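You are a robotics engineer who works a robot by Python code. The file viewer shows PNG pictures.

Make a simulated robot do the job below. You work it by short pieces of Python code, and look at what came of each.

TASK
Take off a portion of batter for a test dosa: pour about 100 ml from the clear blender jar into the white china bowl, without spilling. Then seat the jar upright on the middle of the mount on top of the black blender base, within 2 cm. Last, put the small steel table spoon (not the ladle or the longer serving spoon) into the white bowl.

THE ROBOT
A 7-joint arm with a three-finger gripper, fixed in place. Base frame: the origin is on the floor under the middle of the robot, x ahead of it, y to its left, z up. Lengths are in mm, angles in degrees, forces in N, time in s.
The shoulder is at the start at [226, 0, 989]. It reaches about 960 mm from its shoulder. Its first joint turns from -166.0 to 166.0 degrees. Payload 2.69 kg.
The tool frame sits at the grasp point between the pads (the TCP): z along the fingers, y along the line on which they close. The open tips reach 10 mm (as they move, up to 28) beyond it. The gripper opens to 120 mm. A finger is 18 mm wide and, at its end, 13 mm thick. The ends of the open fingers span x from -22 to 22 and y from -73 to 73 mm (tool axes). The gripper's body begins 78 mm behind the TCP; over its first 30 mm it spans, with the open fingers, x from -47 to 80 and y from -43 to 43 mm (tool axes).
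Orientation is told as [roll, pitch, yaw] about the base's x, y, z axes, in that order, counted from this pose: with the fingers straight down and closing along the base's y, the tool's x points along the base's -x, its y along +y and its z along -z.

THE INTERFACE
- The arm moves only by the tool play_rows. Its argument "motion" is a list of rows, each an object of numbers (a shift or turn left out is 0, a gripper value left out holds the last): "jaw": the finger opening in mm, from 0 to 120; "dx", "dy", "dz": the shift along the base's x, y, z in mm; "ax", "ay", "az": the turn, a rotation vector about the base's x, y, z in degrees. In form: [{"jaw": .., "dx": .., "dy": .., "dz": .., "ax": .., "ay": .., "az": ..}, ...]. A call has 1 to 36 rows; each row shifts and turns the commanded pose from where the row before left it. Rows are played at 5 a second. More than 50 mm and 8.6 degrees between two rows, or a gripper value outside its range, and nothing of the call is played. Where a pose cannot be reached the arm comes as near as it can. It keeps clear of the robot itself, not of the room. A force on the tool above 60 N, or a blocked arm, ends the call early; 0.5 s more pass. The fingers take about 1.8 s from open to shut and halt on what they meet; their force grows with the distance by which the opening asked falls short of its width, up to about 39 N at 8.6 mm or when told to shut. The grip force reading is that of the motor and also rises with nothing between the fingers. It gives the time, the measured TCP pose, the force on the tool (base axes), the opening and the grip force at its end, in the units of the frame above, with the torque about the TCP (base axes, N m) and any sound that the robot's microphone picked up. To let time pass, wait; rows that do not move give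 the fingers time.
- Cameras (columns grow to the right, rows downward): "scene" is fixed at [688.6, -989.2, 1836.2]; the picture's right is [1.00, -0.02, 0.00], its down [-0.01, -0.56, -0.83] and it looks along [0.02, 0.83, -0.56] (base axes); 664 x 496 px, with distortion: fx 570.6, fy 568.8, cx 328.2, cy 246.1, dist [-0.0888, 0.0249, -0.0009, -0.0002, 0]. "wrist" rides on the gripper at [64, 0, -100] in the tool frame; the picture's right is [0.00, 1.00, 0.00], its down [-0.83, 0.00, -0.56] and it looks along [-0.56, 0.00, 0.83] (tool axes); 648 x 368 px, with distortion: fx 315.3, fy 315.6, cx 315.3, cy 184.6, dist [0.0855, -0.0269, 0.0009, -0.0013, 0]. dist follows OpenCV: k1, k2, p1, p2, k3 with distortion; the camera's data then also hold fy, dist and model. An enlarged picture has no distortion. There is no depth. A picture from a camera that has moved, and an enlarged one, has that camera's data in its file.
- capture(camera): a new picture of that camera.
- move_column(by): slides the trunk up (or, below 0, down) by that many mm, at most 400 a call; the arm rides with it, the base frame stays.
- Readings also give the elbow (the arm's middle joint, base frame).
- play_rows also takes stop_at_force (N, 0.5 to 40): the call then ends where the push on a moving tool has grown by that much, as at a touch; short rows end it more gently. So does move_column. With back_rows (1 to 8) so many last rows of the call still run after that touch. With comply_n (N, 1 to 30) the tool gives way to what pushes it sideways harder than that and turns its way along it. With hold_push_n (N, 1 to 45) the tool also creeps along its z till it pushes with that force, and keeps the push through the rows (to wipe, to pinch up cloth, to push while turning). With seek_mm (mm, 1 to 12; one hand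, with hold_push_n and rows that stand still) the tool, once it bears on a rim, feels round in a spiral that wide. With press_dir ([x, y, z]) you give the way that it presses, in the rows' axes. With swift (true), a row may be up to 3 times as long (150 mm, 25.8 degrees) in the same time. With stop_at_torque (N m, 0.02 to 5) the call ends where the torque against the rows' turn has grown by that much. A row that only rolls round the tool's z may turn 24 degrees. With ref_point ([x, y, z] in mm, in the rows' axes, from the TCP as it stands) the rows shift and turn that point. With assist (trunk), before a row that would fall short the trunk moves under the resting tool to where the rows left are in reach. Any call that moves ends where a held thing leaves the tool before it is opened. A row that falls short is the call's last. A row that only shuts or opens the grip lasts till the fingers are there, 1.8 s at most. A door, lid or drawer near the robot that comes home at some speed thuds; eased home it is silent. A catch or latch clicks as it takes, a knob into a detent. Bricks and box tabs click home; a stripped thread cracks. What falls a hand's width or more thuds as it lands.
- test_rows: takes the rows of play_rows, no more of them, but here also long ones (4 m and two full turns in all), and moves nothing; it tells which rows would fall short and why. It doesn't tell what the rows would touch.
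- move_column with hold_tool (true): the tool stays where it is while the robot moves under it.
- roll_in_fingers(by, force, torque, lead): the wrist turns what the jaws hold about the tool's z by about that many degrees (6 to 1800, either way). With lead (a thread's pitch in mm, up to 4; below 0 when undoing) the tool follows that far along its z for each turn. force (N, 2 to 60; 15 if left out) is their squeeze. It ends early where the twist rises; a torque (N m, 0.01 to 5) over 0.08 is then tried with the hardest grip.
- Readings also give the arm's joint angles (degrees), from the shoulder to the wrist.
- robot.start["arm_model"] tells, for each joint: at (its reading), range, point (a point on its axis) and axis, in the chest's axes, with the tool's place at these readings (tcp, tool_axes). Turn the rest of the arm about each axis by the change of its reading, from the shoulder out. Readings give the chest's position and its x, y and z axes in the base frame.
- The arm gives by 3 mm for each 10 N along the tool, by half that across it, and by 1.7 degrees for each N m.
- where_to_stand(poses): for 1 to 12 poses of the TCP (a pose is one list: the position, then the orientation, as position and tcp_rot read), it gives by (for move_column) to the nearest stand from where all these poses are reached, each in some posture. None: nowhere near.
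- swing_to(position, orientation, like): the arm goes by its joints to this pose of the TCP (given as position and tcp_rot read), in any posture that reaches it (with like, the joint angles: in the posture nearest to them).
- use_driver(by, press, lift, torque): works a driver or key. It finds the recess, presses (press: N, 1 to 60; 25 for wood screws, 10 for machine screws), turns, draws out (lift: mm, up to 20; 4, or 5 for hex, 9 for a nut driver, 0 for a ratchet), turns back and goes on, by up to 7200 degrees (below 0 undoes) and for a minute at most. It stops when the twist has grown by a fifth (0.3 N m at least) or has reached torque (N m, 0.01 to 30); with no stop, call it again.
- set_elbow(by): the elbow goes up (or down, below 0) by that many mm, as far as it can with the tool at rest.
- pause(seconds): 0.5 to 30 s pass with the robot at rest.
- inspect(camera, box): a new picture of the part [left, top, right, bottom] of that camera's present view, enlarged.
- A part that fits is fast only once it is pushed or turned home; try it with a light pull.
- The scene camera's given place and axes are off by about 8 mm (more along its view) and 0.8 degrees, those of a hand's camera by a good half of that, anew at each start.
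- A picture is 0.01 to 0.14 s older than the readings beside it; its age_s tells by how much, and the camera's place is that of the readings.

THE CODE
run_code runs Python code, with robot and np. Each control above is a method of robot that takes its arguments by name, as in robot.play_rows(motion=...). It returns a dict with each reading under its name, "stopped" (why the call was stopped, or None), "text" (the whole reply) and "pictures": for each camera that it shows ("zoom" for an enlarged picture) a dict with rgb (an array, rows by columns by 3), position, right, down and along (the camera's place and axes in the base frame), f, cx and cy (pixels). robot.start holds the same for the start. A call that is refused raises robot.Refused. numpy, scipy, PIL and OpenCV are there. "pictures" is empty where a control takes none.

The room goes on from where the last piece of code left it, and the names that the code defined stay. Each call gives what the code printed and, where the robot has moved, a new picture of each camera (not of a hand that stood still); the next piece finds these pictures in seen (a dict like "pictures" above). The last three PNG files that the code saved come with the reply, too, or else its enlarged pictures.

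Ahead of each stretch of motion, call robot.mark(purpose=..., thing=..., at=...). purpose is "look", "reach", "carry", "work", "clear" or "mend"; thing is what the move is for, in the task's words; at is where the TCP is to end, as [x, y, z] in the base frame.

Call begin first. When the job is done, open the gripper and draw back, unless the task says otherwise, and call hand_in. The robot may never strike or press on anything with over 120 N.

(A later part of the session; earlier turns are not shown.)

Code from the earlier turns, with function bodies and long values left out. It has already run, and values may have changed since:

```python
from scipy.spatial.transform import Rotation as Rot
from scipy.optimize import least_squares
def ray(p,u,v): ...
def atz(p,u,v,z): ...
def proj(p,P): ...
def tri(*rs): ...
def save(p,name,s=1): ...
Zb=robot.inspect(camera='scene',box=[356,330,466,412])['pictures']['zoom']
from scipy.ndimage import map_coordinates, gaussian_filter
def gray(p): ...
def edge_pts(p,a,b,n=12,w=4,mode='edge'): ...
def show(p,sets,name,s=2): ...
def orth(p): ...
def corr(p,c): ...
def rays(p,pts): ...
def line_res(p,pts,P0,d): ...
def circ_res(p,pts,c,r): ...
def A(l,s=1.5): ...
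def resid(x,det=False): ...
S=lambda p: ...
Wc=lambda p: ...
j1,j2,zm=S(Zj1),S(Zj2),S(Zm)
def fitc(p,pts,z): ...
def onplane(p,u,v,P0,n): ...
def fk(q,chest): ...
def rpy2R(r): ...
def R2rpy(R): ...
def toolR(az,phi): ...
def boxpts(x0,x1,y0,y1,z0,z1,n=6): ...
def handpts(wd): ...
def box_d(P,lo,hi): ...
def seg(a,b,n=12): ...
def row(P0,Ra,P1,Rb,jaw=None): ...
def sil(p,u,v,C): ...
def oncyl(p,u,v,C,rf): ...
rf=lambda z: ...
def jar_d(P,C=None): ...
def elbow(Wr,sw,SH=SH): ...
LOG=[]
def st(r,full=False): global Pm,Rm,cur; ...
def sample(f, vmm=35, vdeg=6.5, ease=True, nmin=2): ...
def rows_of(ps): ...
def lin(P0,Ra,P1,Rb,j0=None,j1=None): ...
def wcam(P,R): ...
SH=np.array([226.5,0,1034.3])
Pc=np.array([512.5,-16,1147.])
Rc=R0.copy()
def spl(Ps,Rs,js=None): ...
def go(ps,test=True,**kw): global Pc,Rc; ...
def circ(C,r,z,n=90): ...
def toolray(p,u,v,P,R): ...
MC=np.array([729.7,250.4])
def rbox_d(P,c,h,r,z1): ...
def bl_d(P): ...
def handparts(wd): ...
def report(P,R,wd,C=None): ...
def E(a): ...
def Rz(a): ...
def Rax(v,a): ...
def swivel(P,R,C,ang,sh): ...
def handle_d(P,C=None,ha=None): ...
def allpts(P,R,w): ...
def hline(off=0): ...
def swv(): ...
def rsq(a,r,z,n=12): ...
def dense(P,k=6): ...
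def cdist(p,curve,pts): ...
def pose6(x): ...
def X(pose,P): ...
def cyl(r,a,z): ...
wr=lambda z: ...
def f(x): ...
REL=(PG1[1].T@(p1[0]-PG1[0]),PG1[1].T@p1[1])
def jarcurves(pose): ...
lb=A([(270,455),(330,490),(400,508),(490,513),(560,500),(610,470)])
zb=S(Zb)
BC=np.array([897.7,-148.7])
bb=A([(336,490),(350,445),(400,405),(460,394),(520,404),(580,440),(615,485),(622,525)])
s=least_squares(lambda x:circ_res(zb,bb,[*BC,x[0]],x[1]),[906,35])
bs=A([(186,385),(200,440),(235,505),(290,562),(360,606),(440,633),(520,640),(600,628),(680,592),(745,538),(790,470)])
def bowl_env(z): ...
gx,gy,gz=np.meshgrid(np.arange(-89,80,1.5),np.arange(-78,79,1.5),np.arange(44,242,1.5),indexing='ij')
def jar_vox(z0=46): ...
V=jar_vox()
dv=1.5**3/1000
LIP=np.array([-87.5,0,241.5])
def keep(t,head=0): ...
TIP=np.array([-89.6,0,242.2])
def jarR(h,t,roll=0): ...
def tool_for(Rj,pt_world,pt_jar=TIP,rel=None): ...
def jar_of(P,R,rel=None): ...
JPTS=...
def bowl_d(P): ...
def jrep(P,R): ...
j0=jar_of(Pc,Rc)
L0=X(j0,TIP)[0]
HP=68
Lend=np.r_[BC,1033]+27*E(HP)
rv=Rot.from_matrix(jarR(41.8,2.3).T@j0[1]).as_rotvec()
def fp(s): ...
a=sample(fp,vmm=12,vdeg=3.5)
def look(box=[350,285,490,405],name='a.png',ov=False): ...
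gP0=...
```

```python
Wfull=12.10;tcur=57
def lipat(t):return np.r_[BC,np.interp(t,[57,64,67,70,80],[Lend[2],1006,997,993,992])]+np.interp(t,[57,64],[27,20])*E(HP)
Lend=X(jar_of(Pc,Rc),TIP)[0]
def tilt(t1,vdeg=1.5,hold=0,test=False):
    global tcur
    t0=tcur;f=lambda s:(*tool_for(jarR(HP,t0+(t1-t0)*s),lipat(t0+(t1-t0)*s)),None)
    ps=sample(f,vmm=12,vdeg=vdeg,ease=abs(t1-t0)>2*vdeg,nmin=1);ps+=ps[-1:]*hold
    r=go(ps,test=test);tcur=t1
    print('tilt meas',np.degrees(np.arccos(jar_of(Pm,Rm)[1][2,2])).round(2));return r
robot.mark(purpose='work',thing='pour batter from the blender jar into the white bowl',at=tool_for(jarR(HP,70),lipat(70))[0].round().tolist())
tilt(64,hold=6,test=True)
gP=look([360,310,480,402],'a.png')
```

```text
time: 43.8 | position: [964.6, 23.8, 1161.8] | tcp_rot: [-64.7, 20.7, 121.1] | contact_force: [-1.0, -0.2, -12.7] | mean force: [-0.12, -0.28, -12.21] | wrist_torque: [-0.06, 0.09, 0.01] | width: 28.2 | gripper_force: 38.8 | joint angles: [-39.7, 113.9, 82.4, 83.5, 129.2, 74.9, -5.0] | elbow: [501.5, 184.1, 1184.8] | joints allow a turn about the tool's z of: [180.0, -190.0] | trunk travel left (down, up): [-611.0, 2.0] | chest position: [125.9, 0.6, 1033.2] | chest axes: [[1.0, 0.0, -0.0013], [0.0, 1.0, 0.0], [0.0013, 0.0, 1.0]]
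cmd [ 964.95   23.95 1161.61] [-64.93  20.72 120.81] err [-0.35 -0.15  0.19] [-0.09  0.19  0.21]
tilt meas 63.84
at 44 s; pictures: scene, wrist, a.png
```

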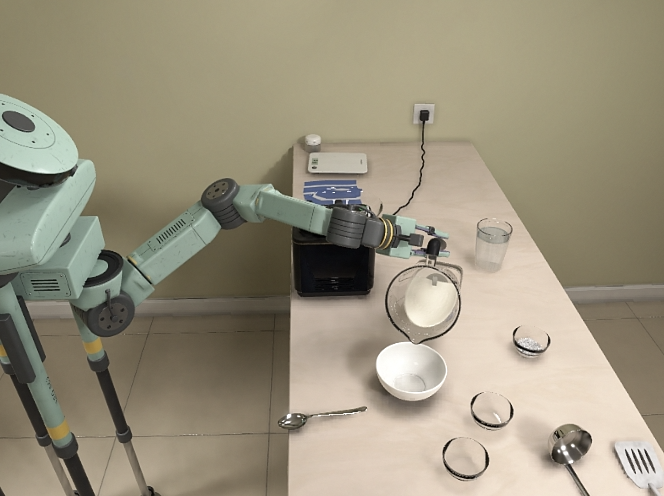

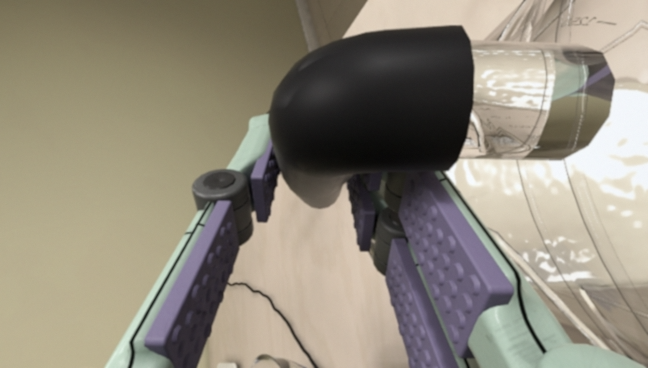

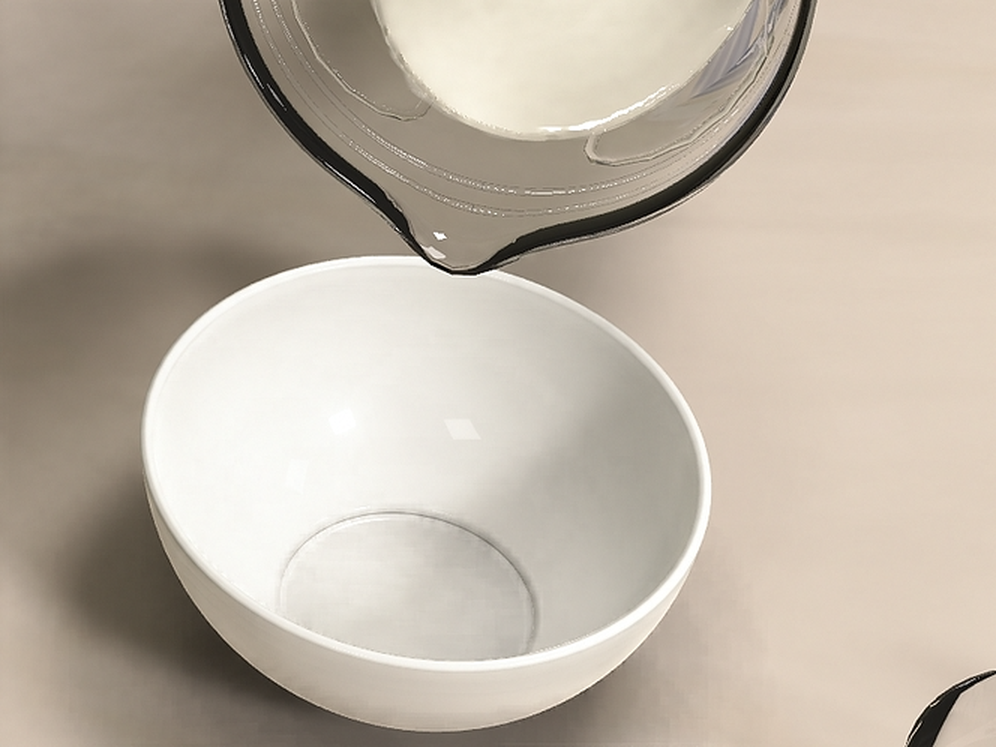

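```python
BX=[365,255,485,405]
def strip(gs,name,crop=None,s=1):
    save(np.hstack([g['rgb'] if crop is None else g['rgb'][crop] for g in gs]),name,s)
def snap(box=BX):return S(robot.inspect(camera='scene',box=box)['pictures']['zoom'])
gs=[snap()]
for i in range(2):
    r=robot.pause(seconds=2);print(r['time'],r['mean force'],r['wrist_torque']);gs.append(snap())
CR=np.s_[:,130:490]
strip(gs,'a.png',CR,1.4)
```

```text
46.3 [0.08, 0.03, -12.33] [-0.04, 0.08, 0.0]
48.3 [-0.12, 0.16, -12.2] [-0.03, 0.05, -0.01]
at 48 s; pictures: scene, wrist, a.png
```

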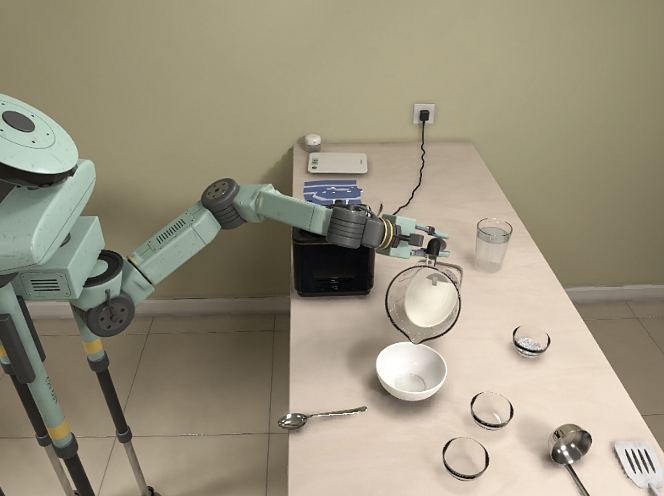

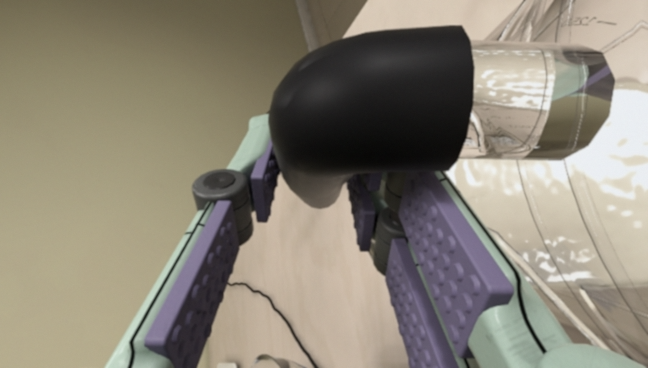

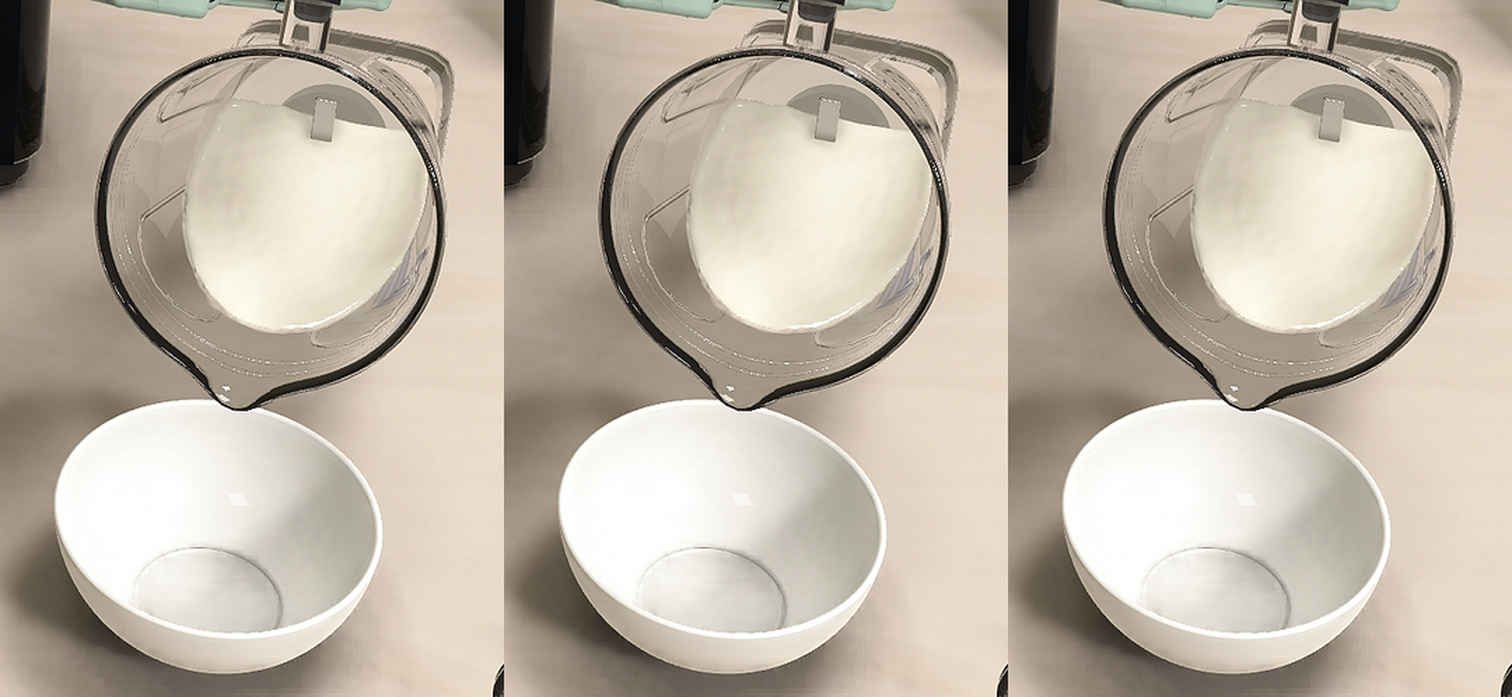

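```python
rin=lambda z:np.interp(z,[46,52,66,80,123,155,190,220,238],[51,54,57.5,59.5,64,67,70.5,73.5,75.5])
def injar(g,u,v,pose):
    o,d=ray(g,u,v);o=pose[1].T@(o-pose[0]);d=pose[1].T@d;t=np.arange((238-o[2])/d[2],1800,.2);P=o+t[:,None]*d
    i=np.argmax((np.hypot(P[:,0],P[:,1])>rin(P[:,2]))|(P[:,2]<44));return P[i].round(1),X(pose,P[i])[0,2].round(1)
jp=jar_of(Pm,Rm)
for q in[(282,333),(186,200),(425,200),(240,102),(400,130)]:print(injar(gs[0],q[0]/1.4+130,q[1]/1.4,jp))
print('lip',X(jp,[-84,0,240]))
L57=[l for l in LOG if l['time']==40.4][0];jp57=jar_of(np.array(L57['position']),rpy2R(L57['tcp_rot']))
for q in[(505,320),(400,200),(455,103),(650,140)]:print('57',injar(gP0,*A(q),jp57))
```

```text
(array([-67.1,  -6.9, 159.1]), np.float64(990.2))
(array([-25. ,  56.9, 105.1]), np.float64(1004.3))
(array([ -7.5, -57.2,  67.6]), np.float64(1003.2))
(array([18.7, 46.1, 43.8]), np.float64(1016.5))
(array([ 21. , -37.3,  43.9]), np.float64(1018.4))
lip [[ 906.54 -126.65 1010.7 ]]
57 (array([-66.2,  -5.8, 149.3]), np.float64(1001.1))
57 (array([-27. ,  56.5, 110.2]), np.float64(1012.8))
57 (array([19.4, 47.8, 47.2]), np.float64(1017.3))
57 (array([ 21.2, -47.5,  48. ]), np.float64(1019.0))
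at 48 s; pictures: none, as the robot has not moved
```

```python
def lipat(t):return np.r_[BC,np.interp(t,[57,64,67,70,80,90],[Lend[2],1006,997,993,986,984])]+np.interp(t,[57,64,75],[27,20,12])*E(HP)
ps=[(*tool_for(jarR(HP,t),lipat(t)),None) for t in range(64,105,5)]
for P,R,_ in ps:print(jrep(P,R))
print(robot.test_rows(motion=rows_of(ps))['text'])
tilt(73,hold=4);gs=[snap()]
r=robot.pause(seconds=1.5);print(r['time'],r['mean force']);gs.append(snap())
strip(gs,'a.png',CR,1.4)
```

```text
tcp[ 965.   24. 1162.] lip[ 905. -130. 1006.] L583 ctr 27 bowl 28 bl 96 hand 154 arm [30, 70, 146]
tcp[ 958.    7. 1164.] lip[ 904. -134.  994.] L573 ctr 36 bowl 21 bl 96 hand 168 arm [32, 67, 147]
tcp[ 951.  -10. 1172.] lip[ 902. -137.  990.] L566 ctr 52 bowl 22 bl 96 hand 185 arm [37, 66, 152]
tcp[ 945.  -26. 1180.] lip[ 902. -138.  987.] L560 ctr 70 bowl 20 bl 96 hand 200 arm [41, 65, 154]
tcp[ 938.  -42. 1188.] lip[ 902. -138.  985.] L555 ctr 85 bowl 18 bl 97 hand 213 arm [44, 64, 156]
tcp[ 932.  -59. 1195.] lip[ 902. -138.  984.] L551 ctr 84 bowl 17 bl 99 hand 225 arm [46, 62, 157]
tcp[ 925.  -76. 1201.] lip[ 902. -138.  984.] L547 ctr 84 bowl 17 bl 100 hand 239 arm [48, 60, 157]
tcp[ 917.  -94. 1206.] lip[ 902. -138.  984.] L544 ctr 84 bowl 17 bl 102 hand 253 arm [52, 58, 156]
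tcp[ 910. -112. 1209.] lip[ 902. -138.  984.] L541 ctr 84 bowl 17 bl 104 hand 267 arm [57, 57, 154]
every row is in reach
time: 50.7 | position: [953.1, -7.4, 1170.5] | tcp_rot: [-72.2, 15.2, 118.7] | contact_force: [0.2, -0.4, -12.4] | mean force: [-0.19, 0.12, -12.4] | wrist_torque: [-0.14, 0.12, 0.0] | width: 28.2 | gripper_force: 38.6 | joint angles: [-36.9, 113.8, 83.3, 87.6, 137.5, 80.1, -5.3] | elbow: [508.2, 168.6, 1184.4] | joints allow a turn about the tool's z of: [180.0, -190.0] | trunk travel left (down, up): [-611.0, 2.0] | chest position: [125.9, 0.6, 1033.5] | chest axes: [[1.0, 0.0, -0.0013], [0.0, 1.0, 0.0], [0.0013, 0.0, 1.0]]
cmd [ 952.62   -6.58 1170.45] [-72.34  15.13 118.53] err [ 0.48 -0.82  0.05] [-0.13  0.09  0.14]
tilt meas 72.85
52.5 [-0.1, 0.03, -12.14]
at 53 s; pictures: scene, wrist, a.png
```

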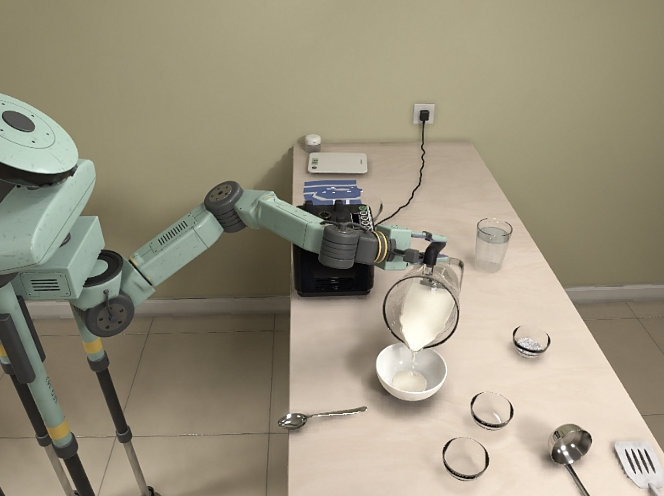

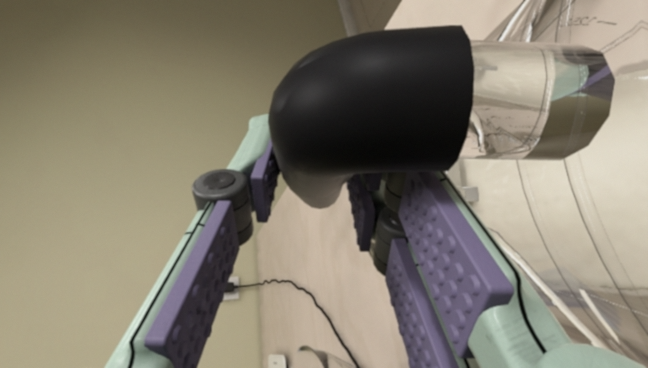

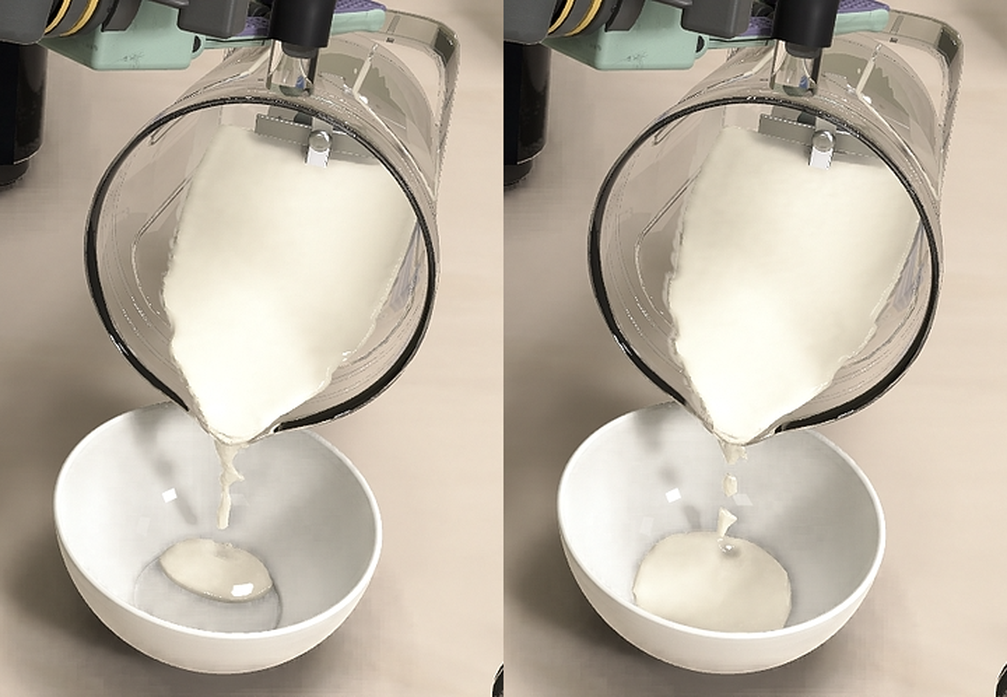

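```python
BB=[356,330,466,412]
r=robot.pause(seconds=1.5);print(r['time'],r['mean force'])
gB=snap(BB);save(gB,'a.png',1.5)
```

```text
58.1 [0.38, 0.19, -11.45]
at 58 s; pictures: scene, wrist, a.png
```

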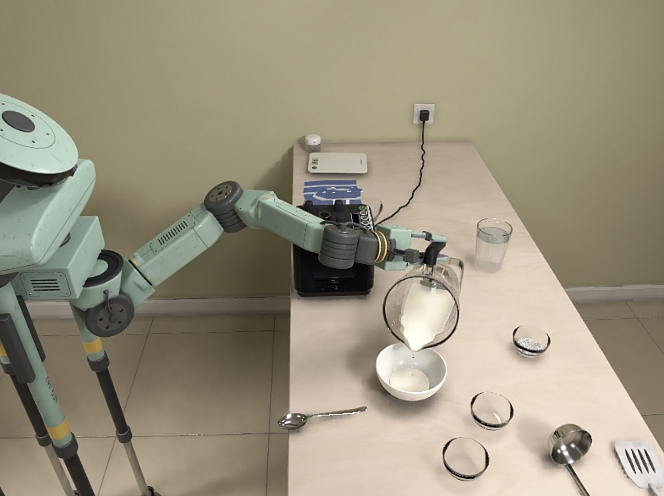

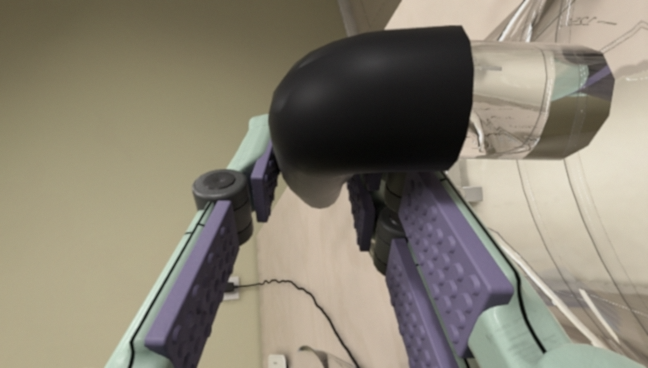

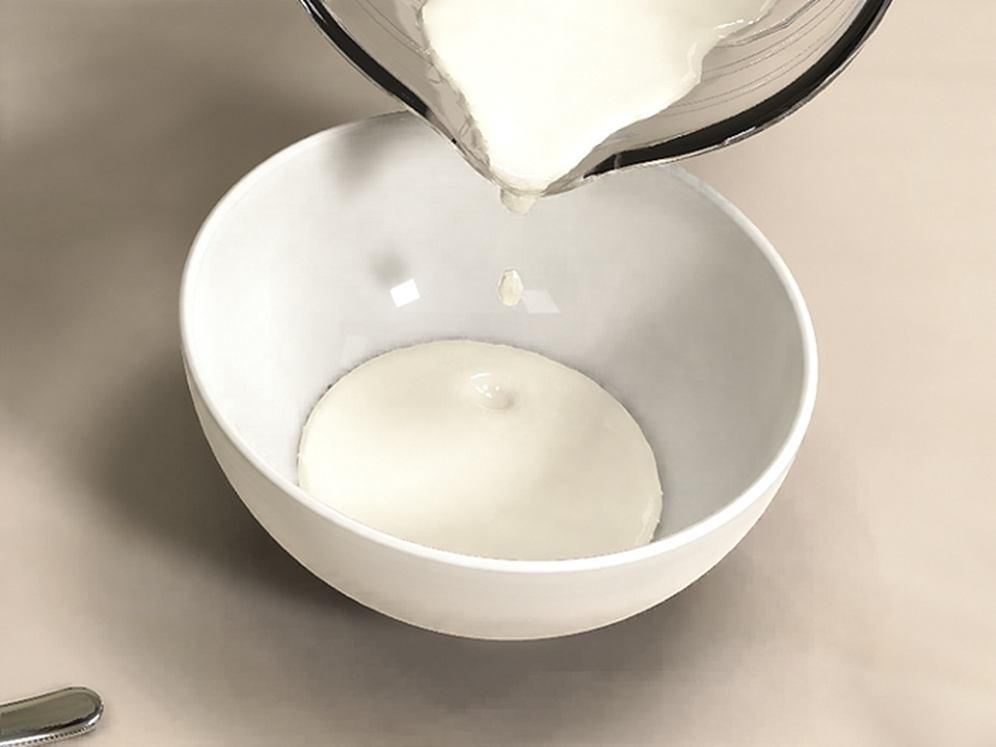

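```python
def pool(g,pts):
    pts=A(pts);s=least_squares(lambda x:circ_res(g,pts,[*BC,x[0]],x[1]),[915,45]);z,r=s.x;h=z-908.2
    print('pool z,r',s.x,'res',s.fun.round(1),'ml',round(np.pi*h*(r*r+r*34.5+34.5**2)/3e3,1))
pool(gB,[(298,470),(310,415),(345,376),(400,348),(460,340),(530,351),(590,380),(635,425),(660,485),(655,535)])
r=robot.pause(seconds=4);print(r['time'],r['mean force'])
gB=snap(BB);save(gB,'a.png',1.5)
```

```text
pool z,r [917.35  43.43] res [ 0.5  0.2  0.   0.4  0.4  0.2 -0.3 -1.  -0.6  0.2] ml 43.8
66.3 [0.1, 0.03, -11.49]
at 67 s; pictures: scene, wrist, a.png
```

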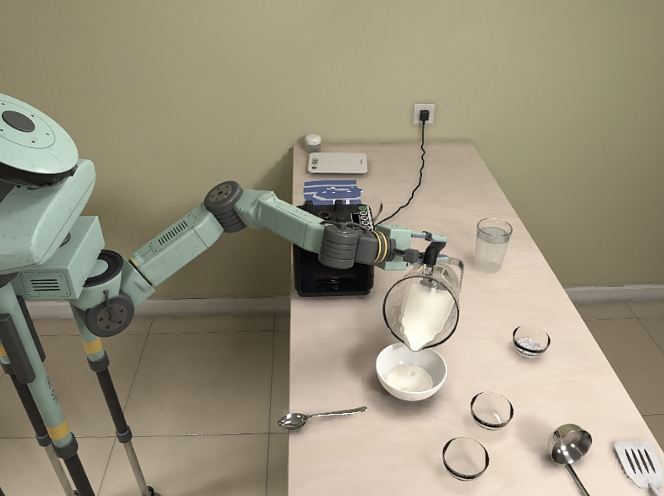

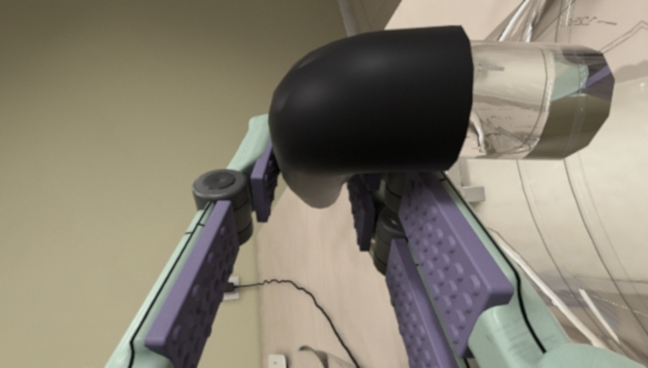

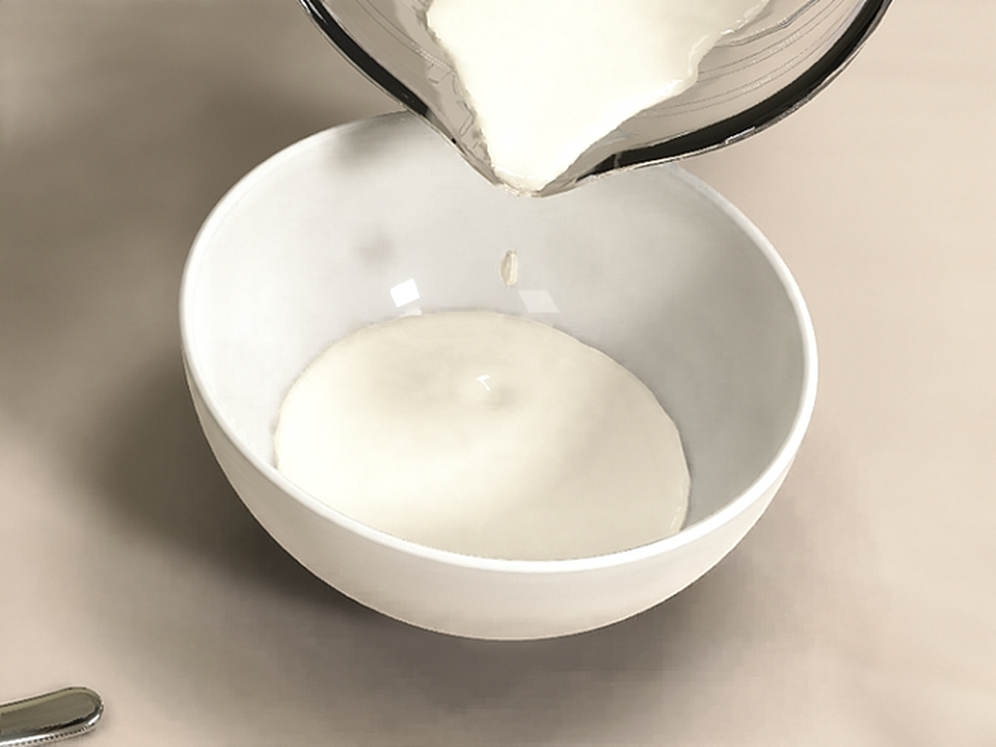

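```python
def autopool(g):
    im=gaussian_filter(g['rgb'].astype(float),(1.5,1.5,0));Y=(im[...,0]-im[...,2])/im[...,0];pts=[]
    for an in np.arange(-15,186,12):
        rr=np.arange(40,61,.1);U=proj(g,np.r_[BC,0]+rr[:,None]*E(an)+np.outer(np.interp(rr,[40,50,61],[914,921,934]),[0,0,1]))
        v=gaussian_filter(map_coordinates(Y,[U[:,1],U[:,0]],order=1),4);pts.append(U[np.argmin(np.gradient(v))])
    s=least_squares(lambda x:circ_res(g,pts,[*BC,x[0]],x[1]),[920,50],loss='soft_l1',f_scale=.5);z,r=s.x;h=z-908.2
    return round(z,1),round(r,1),round(np.pi*h*(r*r+r*34.5+34.5**2)/3e3,1),round(float(np.median(abs(s.fun))),2)
pool(gB,[(275,440),(290,390),(335,345),(400,317),(470,311),(550,326),(610,358),(660,405),(690,475),(683,522)])
print(autopool(gB))
for i in range(2):
    r=robot.pause(seconds=1.5);gB=snap(BB);e=autopool(gB);print(r['time'],r['mean force'],e)
    if e[2]>88:break
save(gB,'a.png',1.5)
```

```text
pool z,r [921.64  49.45] res [ 0.2  0.3  0.1  0.3  0.2  0.2 -0.6 -0.5  0.  -0.2] ml 75.2
(np.float64(921.5), np.float64(50.5), np.float64(76.1), 0.34)
72.0 [-0.08, 0.18, -11.22] (np.float64(921.8), np.float64(50.8), np.float64(78.5), 0.51)
73.9 [-0.14, 0.14, -11.25] (np.float64(922.3), np.float64(51.4), np.float64(82.8), 0.53)
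at 74 s; pictures: scene, wrist, a.png
```

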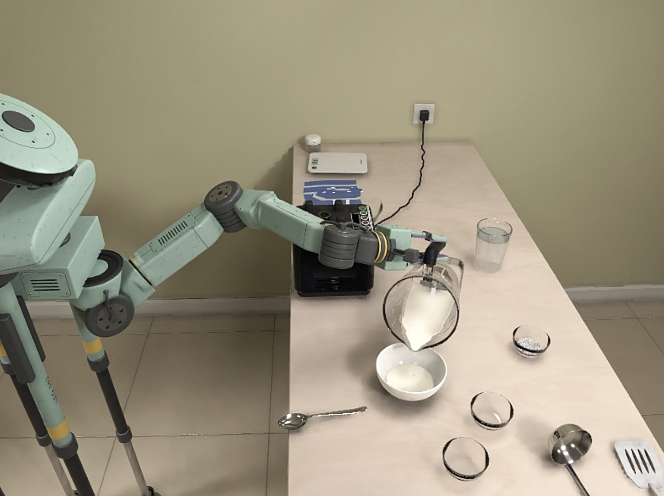

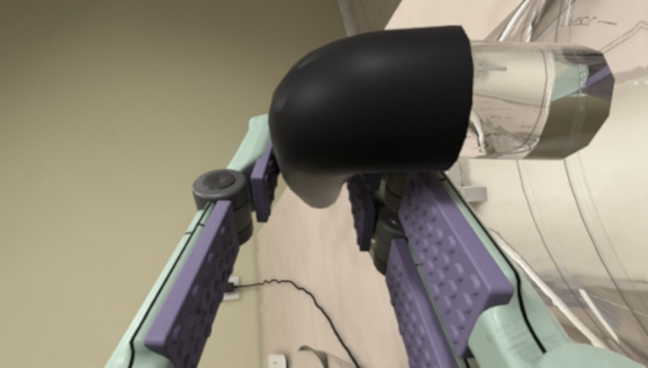

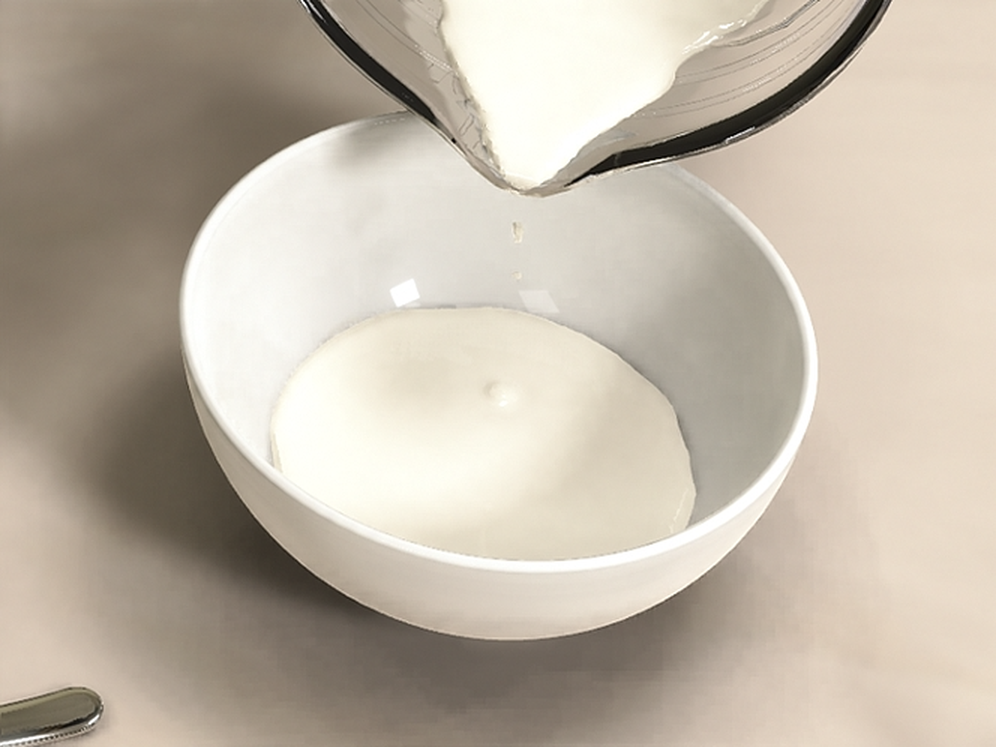

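```python
tilt(73.8)
done=False
for i in range(10):
    r=robot.pause(seconds=1);gB=snap(BB);e=autopool(gB);print(r['time'],r['mean force'],[float(x) for x in e])
    if e[2]>=98:done=True;break
if done:
    tilt(57,vdeg=4)
    r=st(robot.pause(seconds=8));gB=snap(BB);print(autopool(gB))
save(gB,'a.png',1.5);look([345,255,505,405],'b.png');
```

```text
time: 78.6 | position: [951.9, -10.8, 1173.9] | tcp_rot: [-72.7, 14.7, 118.5] | contact_force: [-0.1, -1.0, -12.1] | wrist_torque: [-0.19, 0.09, -0.01] | width: 28.2 | gripper_force: 38.3 | joint angles: [-36.6, 114.1, 83.5, 87.8, 137.8, 80.5, -5.3] | elbow: [508.0, 169.5, 1185.6] | joints allow a turn about the tool's z of: [180.0, -190.0] | trunk travel left (down, up): [-611.0, 2.0] | chest position: [125.8, 0.5, 1033.5] | chest axes: [[1.0, 0.0, -0.0012], [0.0, 1.0, 0.0001], [0.0012, -0.0001, 1.0]]
cmd [ 951.45   -9.45 1171.81] [-72.98  14.62 118.36] err [ 0.45 -1.35  2.09] [-0.2   0.2   0.07]
tilt meas 73.54
79.7 [0.34, 0.14, -11.06] [923.5, 53.1, 93.6, 0.54]
81.0 [0.21, -0.07, -11.12] [923.7, 53.1, 94.7, 0.53]
82.4 [0.12, 0.18, -10.85] [924.1, 53.2, 97.4, 0.4]
83.7 [-0.08, -0.12, -10.64] [924.3, 53.3, 98.8, 0.37]
time: 86.1 | position: [974.2, 47.6, 1168.7] | tcp_rot: [-58.7, 24.8, 123.3] | contact_force: [0.2, 0.6, -10.5] | wrist_torque: [0.08, 0.03, 0.03] | width: 28.2 | gripper_force: 38.6 | joint angles: [-39.9, 110.2, 76.3, 78.1, 126.2, 75.1, 0.4] | elbow: [504.0, 187.7, 1167.1] | joints allow a turn about the tool's z of: [170.0, -190.0] | trunk travel left (down, up): [-611.0, 2.0] | chest position: [125.7, 0.7, 1033.6] | chest axes: [[1.0, 0.0, -0.0011], [0.0, 1.0, -0.0001], [0.0011, 0.0001, 1.0]]
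cmd [ 974.21   46.88 1166.91] [-58.78  24.84 123.2 ] err [-0.01  0.72  1.79] [-0.01  0.08  0.07]
tilt meas 56.96
time: 94.2 | position: [974.2, 47.4, 1168.4] | tcp_rot: [-58.9, 24.7, 123.3] | contact_force: [-0.1, 0.1, -11.2] | mean force: [0.03, -0.05, -10.81] | wrist_torque: [0.1, 0.05, -0.01] | width: 28.2 | gripper_force: 38.5 | joint angles: [-39.9, 110.2, 76.4, 78.2, 126.4, 75.1, 0.2] | elbow: [504.0, 187.7, 1167.1] | trunk travel left (down, up): [-611.0, 2.0] | chest position: [125.8, 0.6, 1033.5] | chest axes: [[1.0, 0.0, -0.0012], [0.0, 1.0, 0.0], [0.0012, 0.0, 1.0]]
(np.float64(923.3), np.float64(55.1), np.float64(96.9), 2.12)
at 94 s; pictures: scene, wrist, a.png, b.png
```

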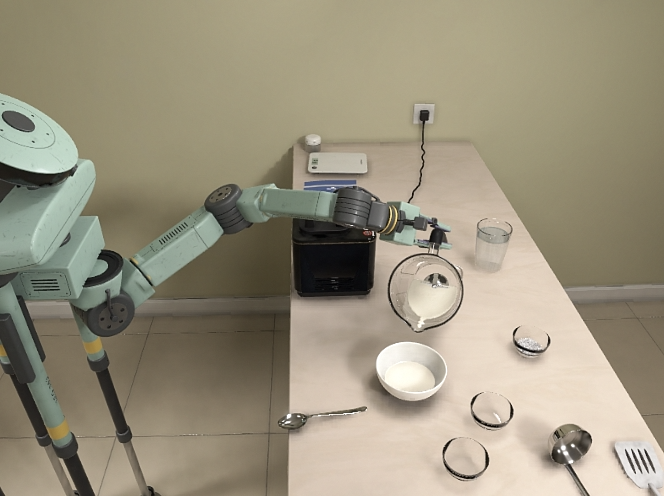

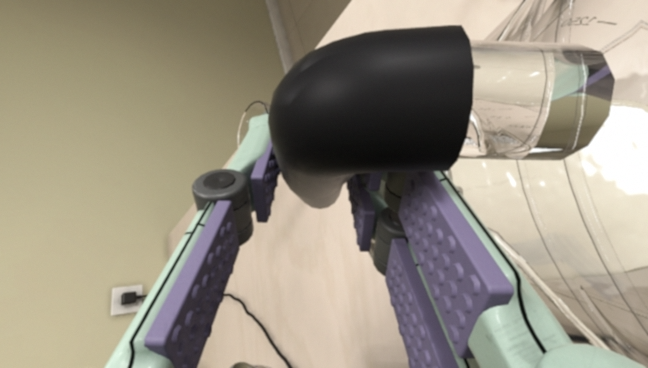

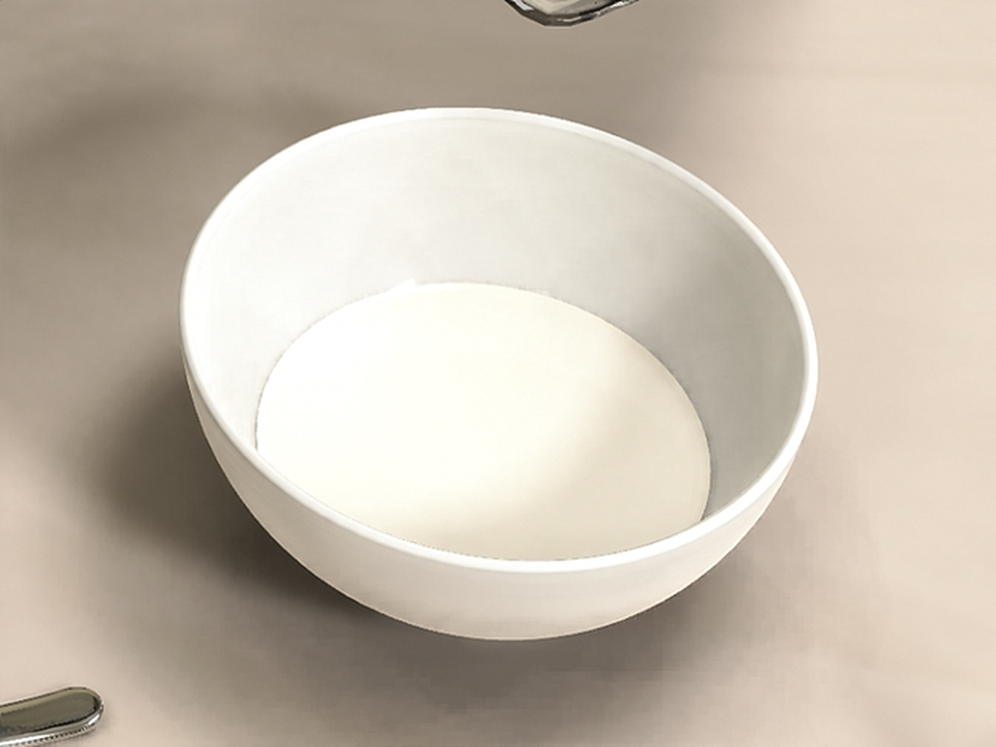

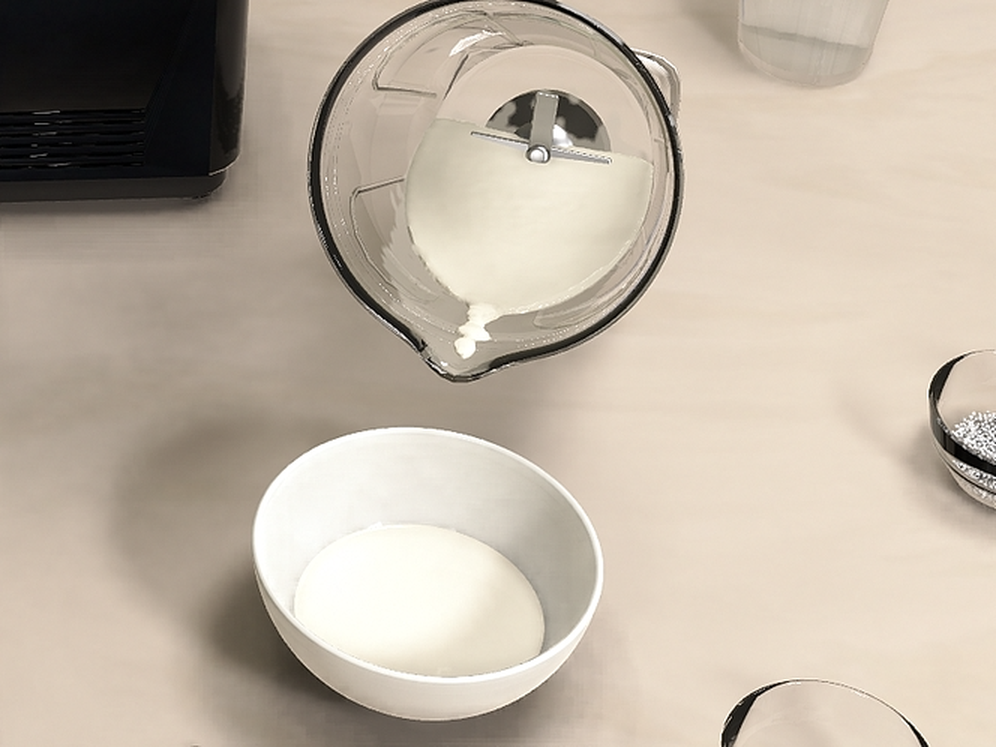

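```python
pool(gB,[(256,430),(268,375),(310,326),(370,295),(460,282),(540,293),(610,323),(670,372),(704,430),(710,480),(700,520)])
for h in (90,0,180):
    P,R=tool_for(jarR(h,0),np.r_[MC,1098],np.zeros(3));print(h,jrep(P,R));print('  ',jrep(P+[0,0,45],R))
```

```text
pool z,r [927.22  54.03] res [ 0.4  0.7  0.5  0.3 -0.1 -0.  -0.3 -0.4 -0.3 -0.4 -0.4] ml 119.0
90 tcp[ 727.  373. 1260.] lip[ 730.  161. 1340.] L657 ctr 198 bowl 315 bl -1 hand 116 arm [258, 280, 291]
   tcp[ 727.  373. 1305.] lip[ 730.  161. 1385.] L685 ctr 243 bowl 337 bl 21 hand 157 arm [276, 299, 315]
0 tcp[ 852.  253. 1260.] lip[ 640.  250. 1340.] L862 ctr 198 bowl 315 bl -1 hand 116 arm [119, 119, 119]
   tcp[ 852.  253. 1305.] lip[ 640.  250. 1385.] L884 ctr 243 bowl 337 bl 21 hand 157 arm [139, 139, 139]
180 tcp[ 607.  248. 1260.] lip[ 819.  250. 1340.] L547 ctr 198 bowl 315 bl -1 hand 116 arm [198, 254, 292]
   tcp[ 607.  248. 1305.] lip[ 819.  250. 1385.] L581 ctr 243 bowl 337 bl 21 hand 157 arm [214, 276, 323]
at 94 s; pictures: none, as the robot has not moved
```

```python
CG=np.array([0,0,110.]);ja=jar_of(Pc,Rc);Ca=X(ja,CG)[0];Cb=np.array([885,5,1010+110.])
def fp(s):
    return (*tool_for(jarR(HP+(78-HP)*s,57*(1-s)),Ca+(Cb-Ca)*s,CG),None)
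a=sample(fp,vmm=14,vdeg=4.5)
for P,R,_ in a[::2]+a[-1:]:print(jrep(P,R))
robot.mark(purpose='carry',thing='blender jar (to the mount on the blender base)',at=[727,373,1260])
if min(bl_d(X(jar_of(P,R),JPTS)).min() for P,R,_ in a)>25 and min(bowl_d(X(jar_of(P,R),JPTS)).min() for P,R,_ in a)>25 and go(a):
    print(swv());st(robot.pause(seconds=10))
    ZF2=look([345,240,455,322],'a.png');ZT2=look([345,175,455,257],'b.png');look([320,170,480,320],'c.png',True)
    PG2=(Pm.copy(),Rm.copy())
```

```text
tcp[ 974.   47. 1167.] lip[ 908. -124. 1033.] L603 ctr 26 bowl 46 bl 96 hand 142 arm [34, 78, 149]
tcp[ 971.   55. 1171.] lip[ 903. -126. 1052.] L610 ctr 28 bowl 55 bl 90 hand 141 arm [41, 87, 155]
tcp[ 964.   70. 1178.] lip[ 896. -127. 1089.] L622 ctr 35 bowl 66 bl 76 hand 138 arm [54, 101, 160]
tcp[ 956.   85. 1181.] lip[ 889. -125. 1125.] L632 ctr 44 bowl 71 bl 65 hand 135 arm [67, 110, 162]
tcp[ 946.   98. 1182.] lip[ 883. -119. 1160.] L640 ctr 56 bowl 71 bl 60 hand 125 arm [79, 115, 162]
tcp[ 935.  109. 1181.] lip[ 878. -110. 1193.] L644 ctr 71 bowl 59 bl 61 hand 114 arm [85, 118, 161]
tcp[ 922.  119. 1177.] lip[ 872.  -98. 1224.] L645 ctr 89 bowl 42 bl 69 hand 102 arm [88, 120, 158]
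tcp[ 911.  125. 1173.] lip[ 867.  -85. 1248.] L642 ctr 106 bowl 43 bl 61 hand 92 arm [90, 120, 155]
tcp[ 908.  126. 1172.] lip[ 866.  -83. 1252.] L642 ctr 110 bowl 45 bl 60 hand 89 arm [91, 120, 154]
time: 97.6 | position: [909.1, 126.3, 1173.0] | tcp_rot: [7.0, 41.4, 172.8] | contact_force: [-1.0, 0.3, -10.6] | wrist_torque: [1.15, -0.17, -0.03] | width: 28.2 | gripper_force: 38.9 | joint angles: [-48.5, 102.2, 54.1, 66.2, 94.9, 85.7, -10.2] | elbow: [477.4, 241.2, 1129.4] | joints allow a turn about the tool's z of: [180.0, -160.0] | trunk travel left (down, up): [-611.0, 2.0] | chest position: [125.8, 0.7, 1033.5] | chest axes: [[1.0, 0.0, -0.0012], [0.0, 1.0, -0.0001], [0.0012, 0.0001, 1.0]]
cmd [ 908.24  125.51 1171.87] [  8.15  41.54 173.38] err [0.86 0.79 1.13] [0.87 0.04 0.19]
swivel -25, forearm clearance 84
time: 107.6 | position: [908.5, 125.3, 1172.7] | tcp_rot: [8.0, 41.3, 173.5] | contact_force: [-0.2, -0.4, -12.1] | mean force: [-0.05, -0.05, -10.82] | wrist_torque: [1.09, -0.18, 0.03] | width: 28.2 | gripper_force: 38.3 | joint angles: [-48.5, 102.1, 53.8, 65.9, 94.5, 85.8, -10.3] | elbow: [477.8, 236.5, 1128.0] | trunk travel left (down, up): [-611.0, 2.0] | chest position: [125.7, 0.6, 1033.5] | chest axes: [[1.0, 0.0, -0.0011], [0.0, 1.0, 0.0], [0.0011, 0.0, 1.0]]
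at 108 s; pictures: scene, wrist, a.png, b.png, c.png
```

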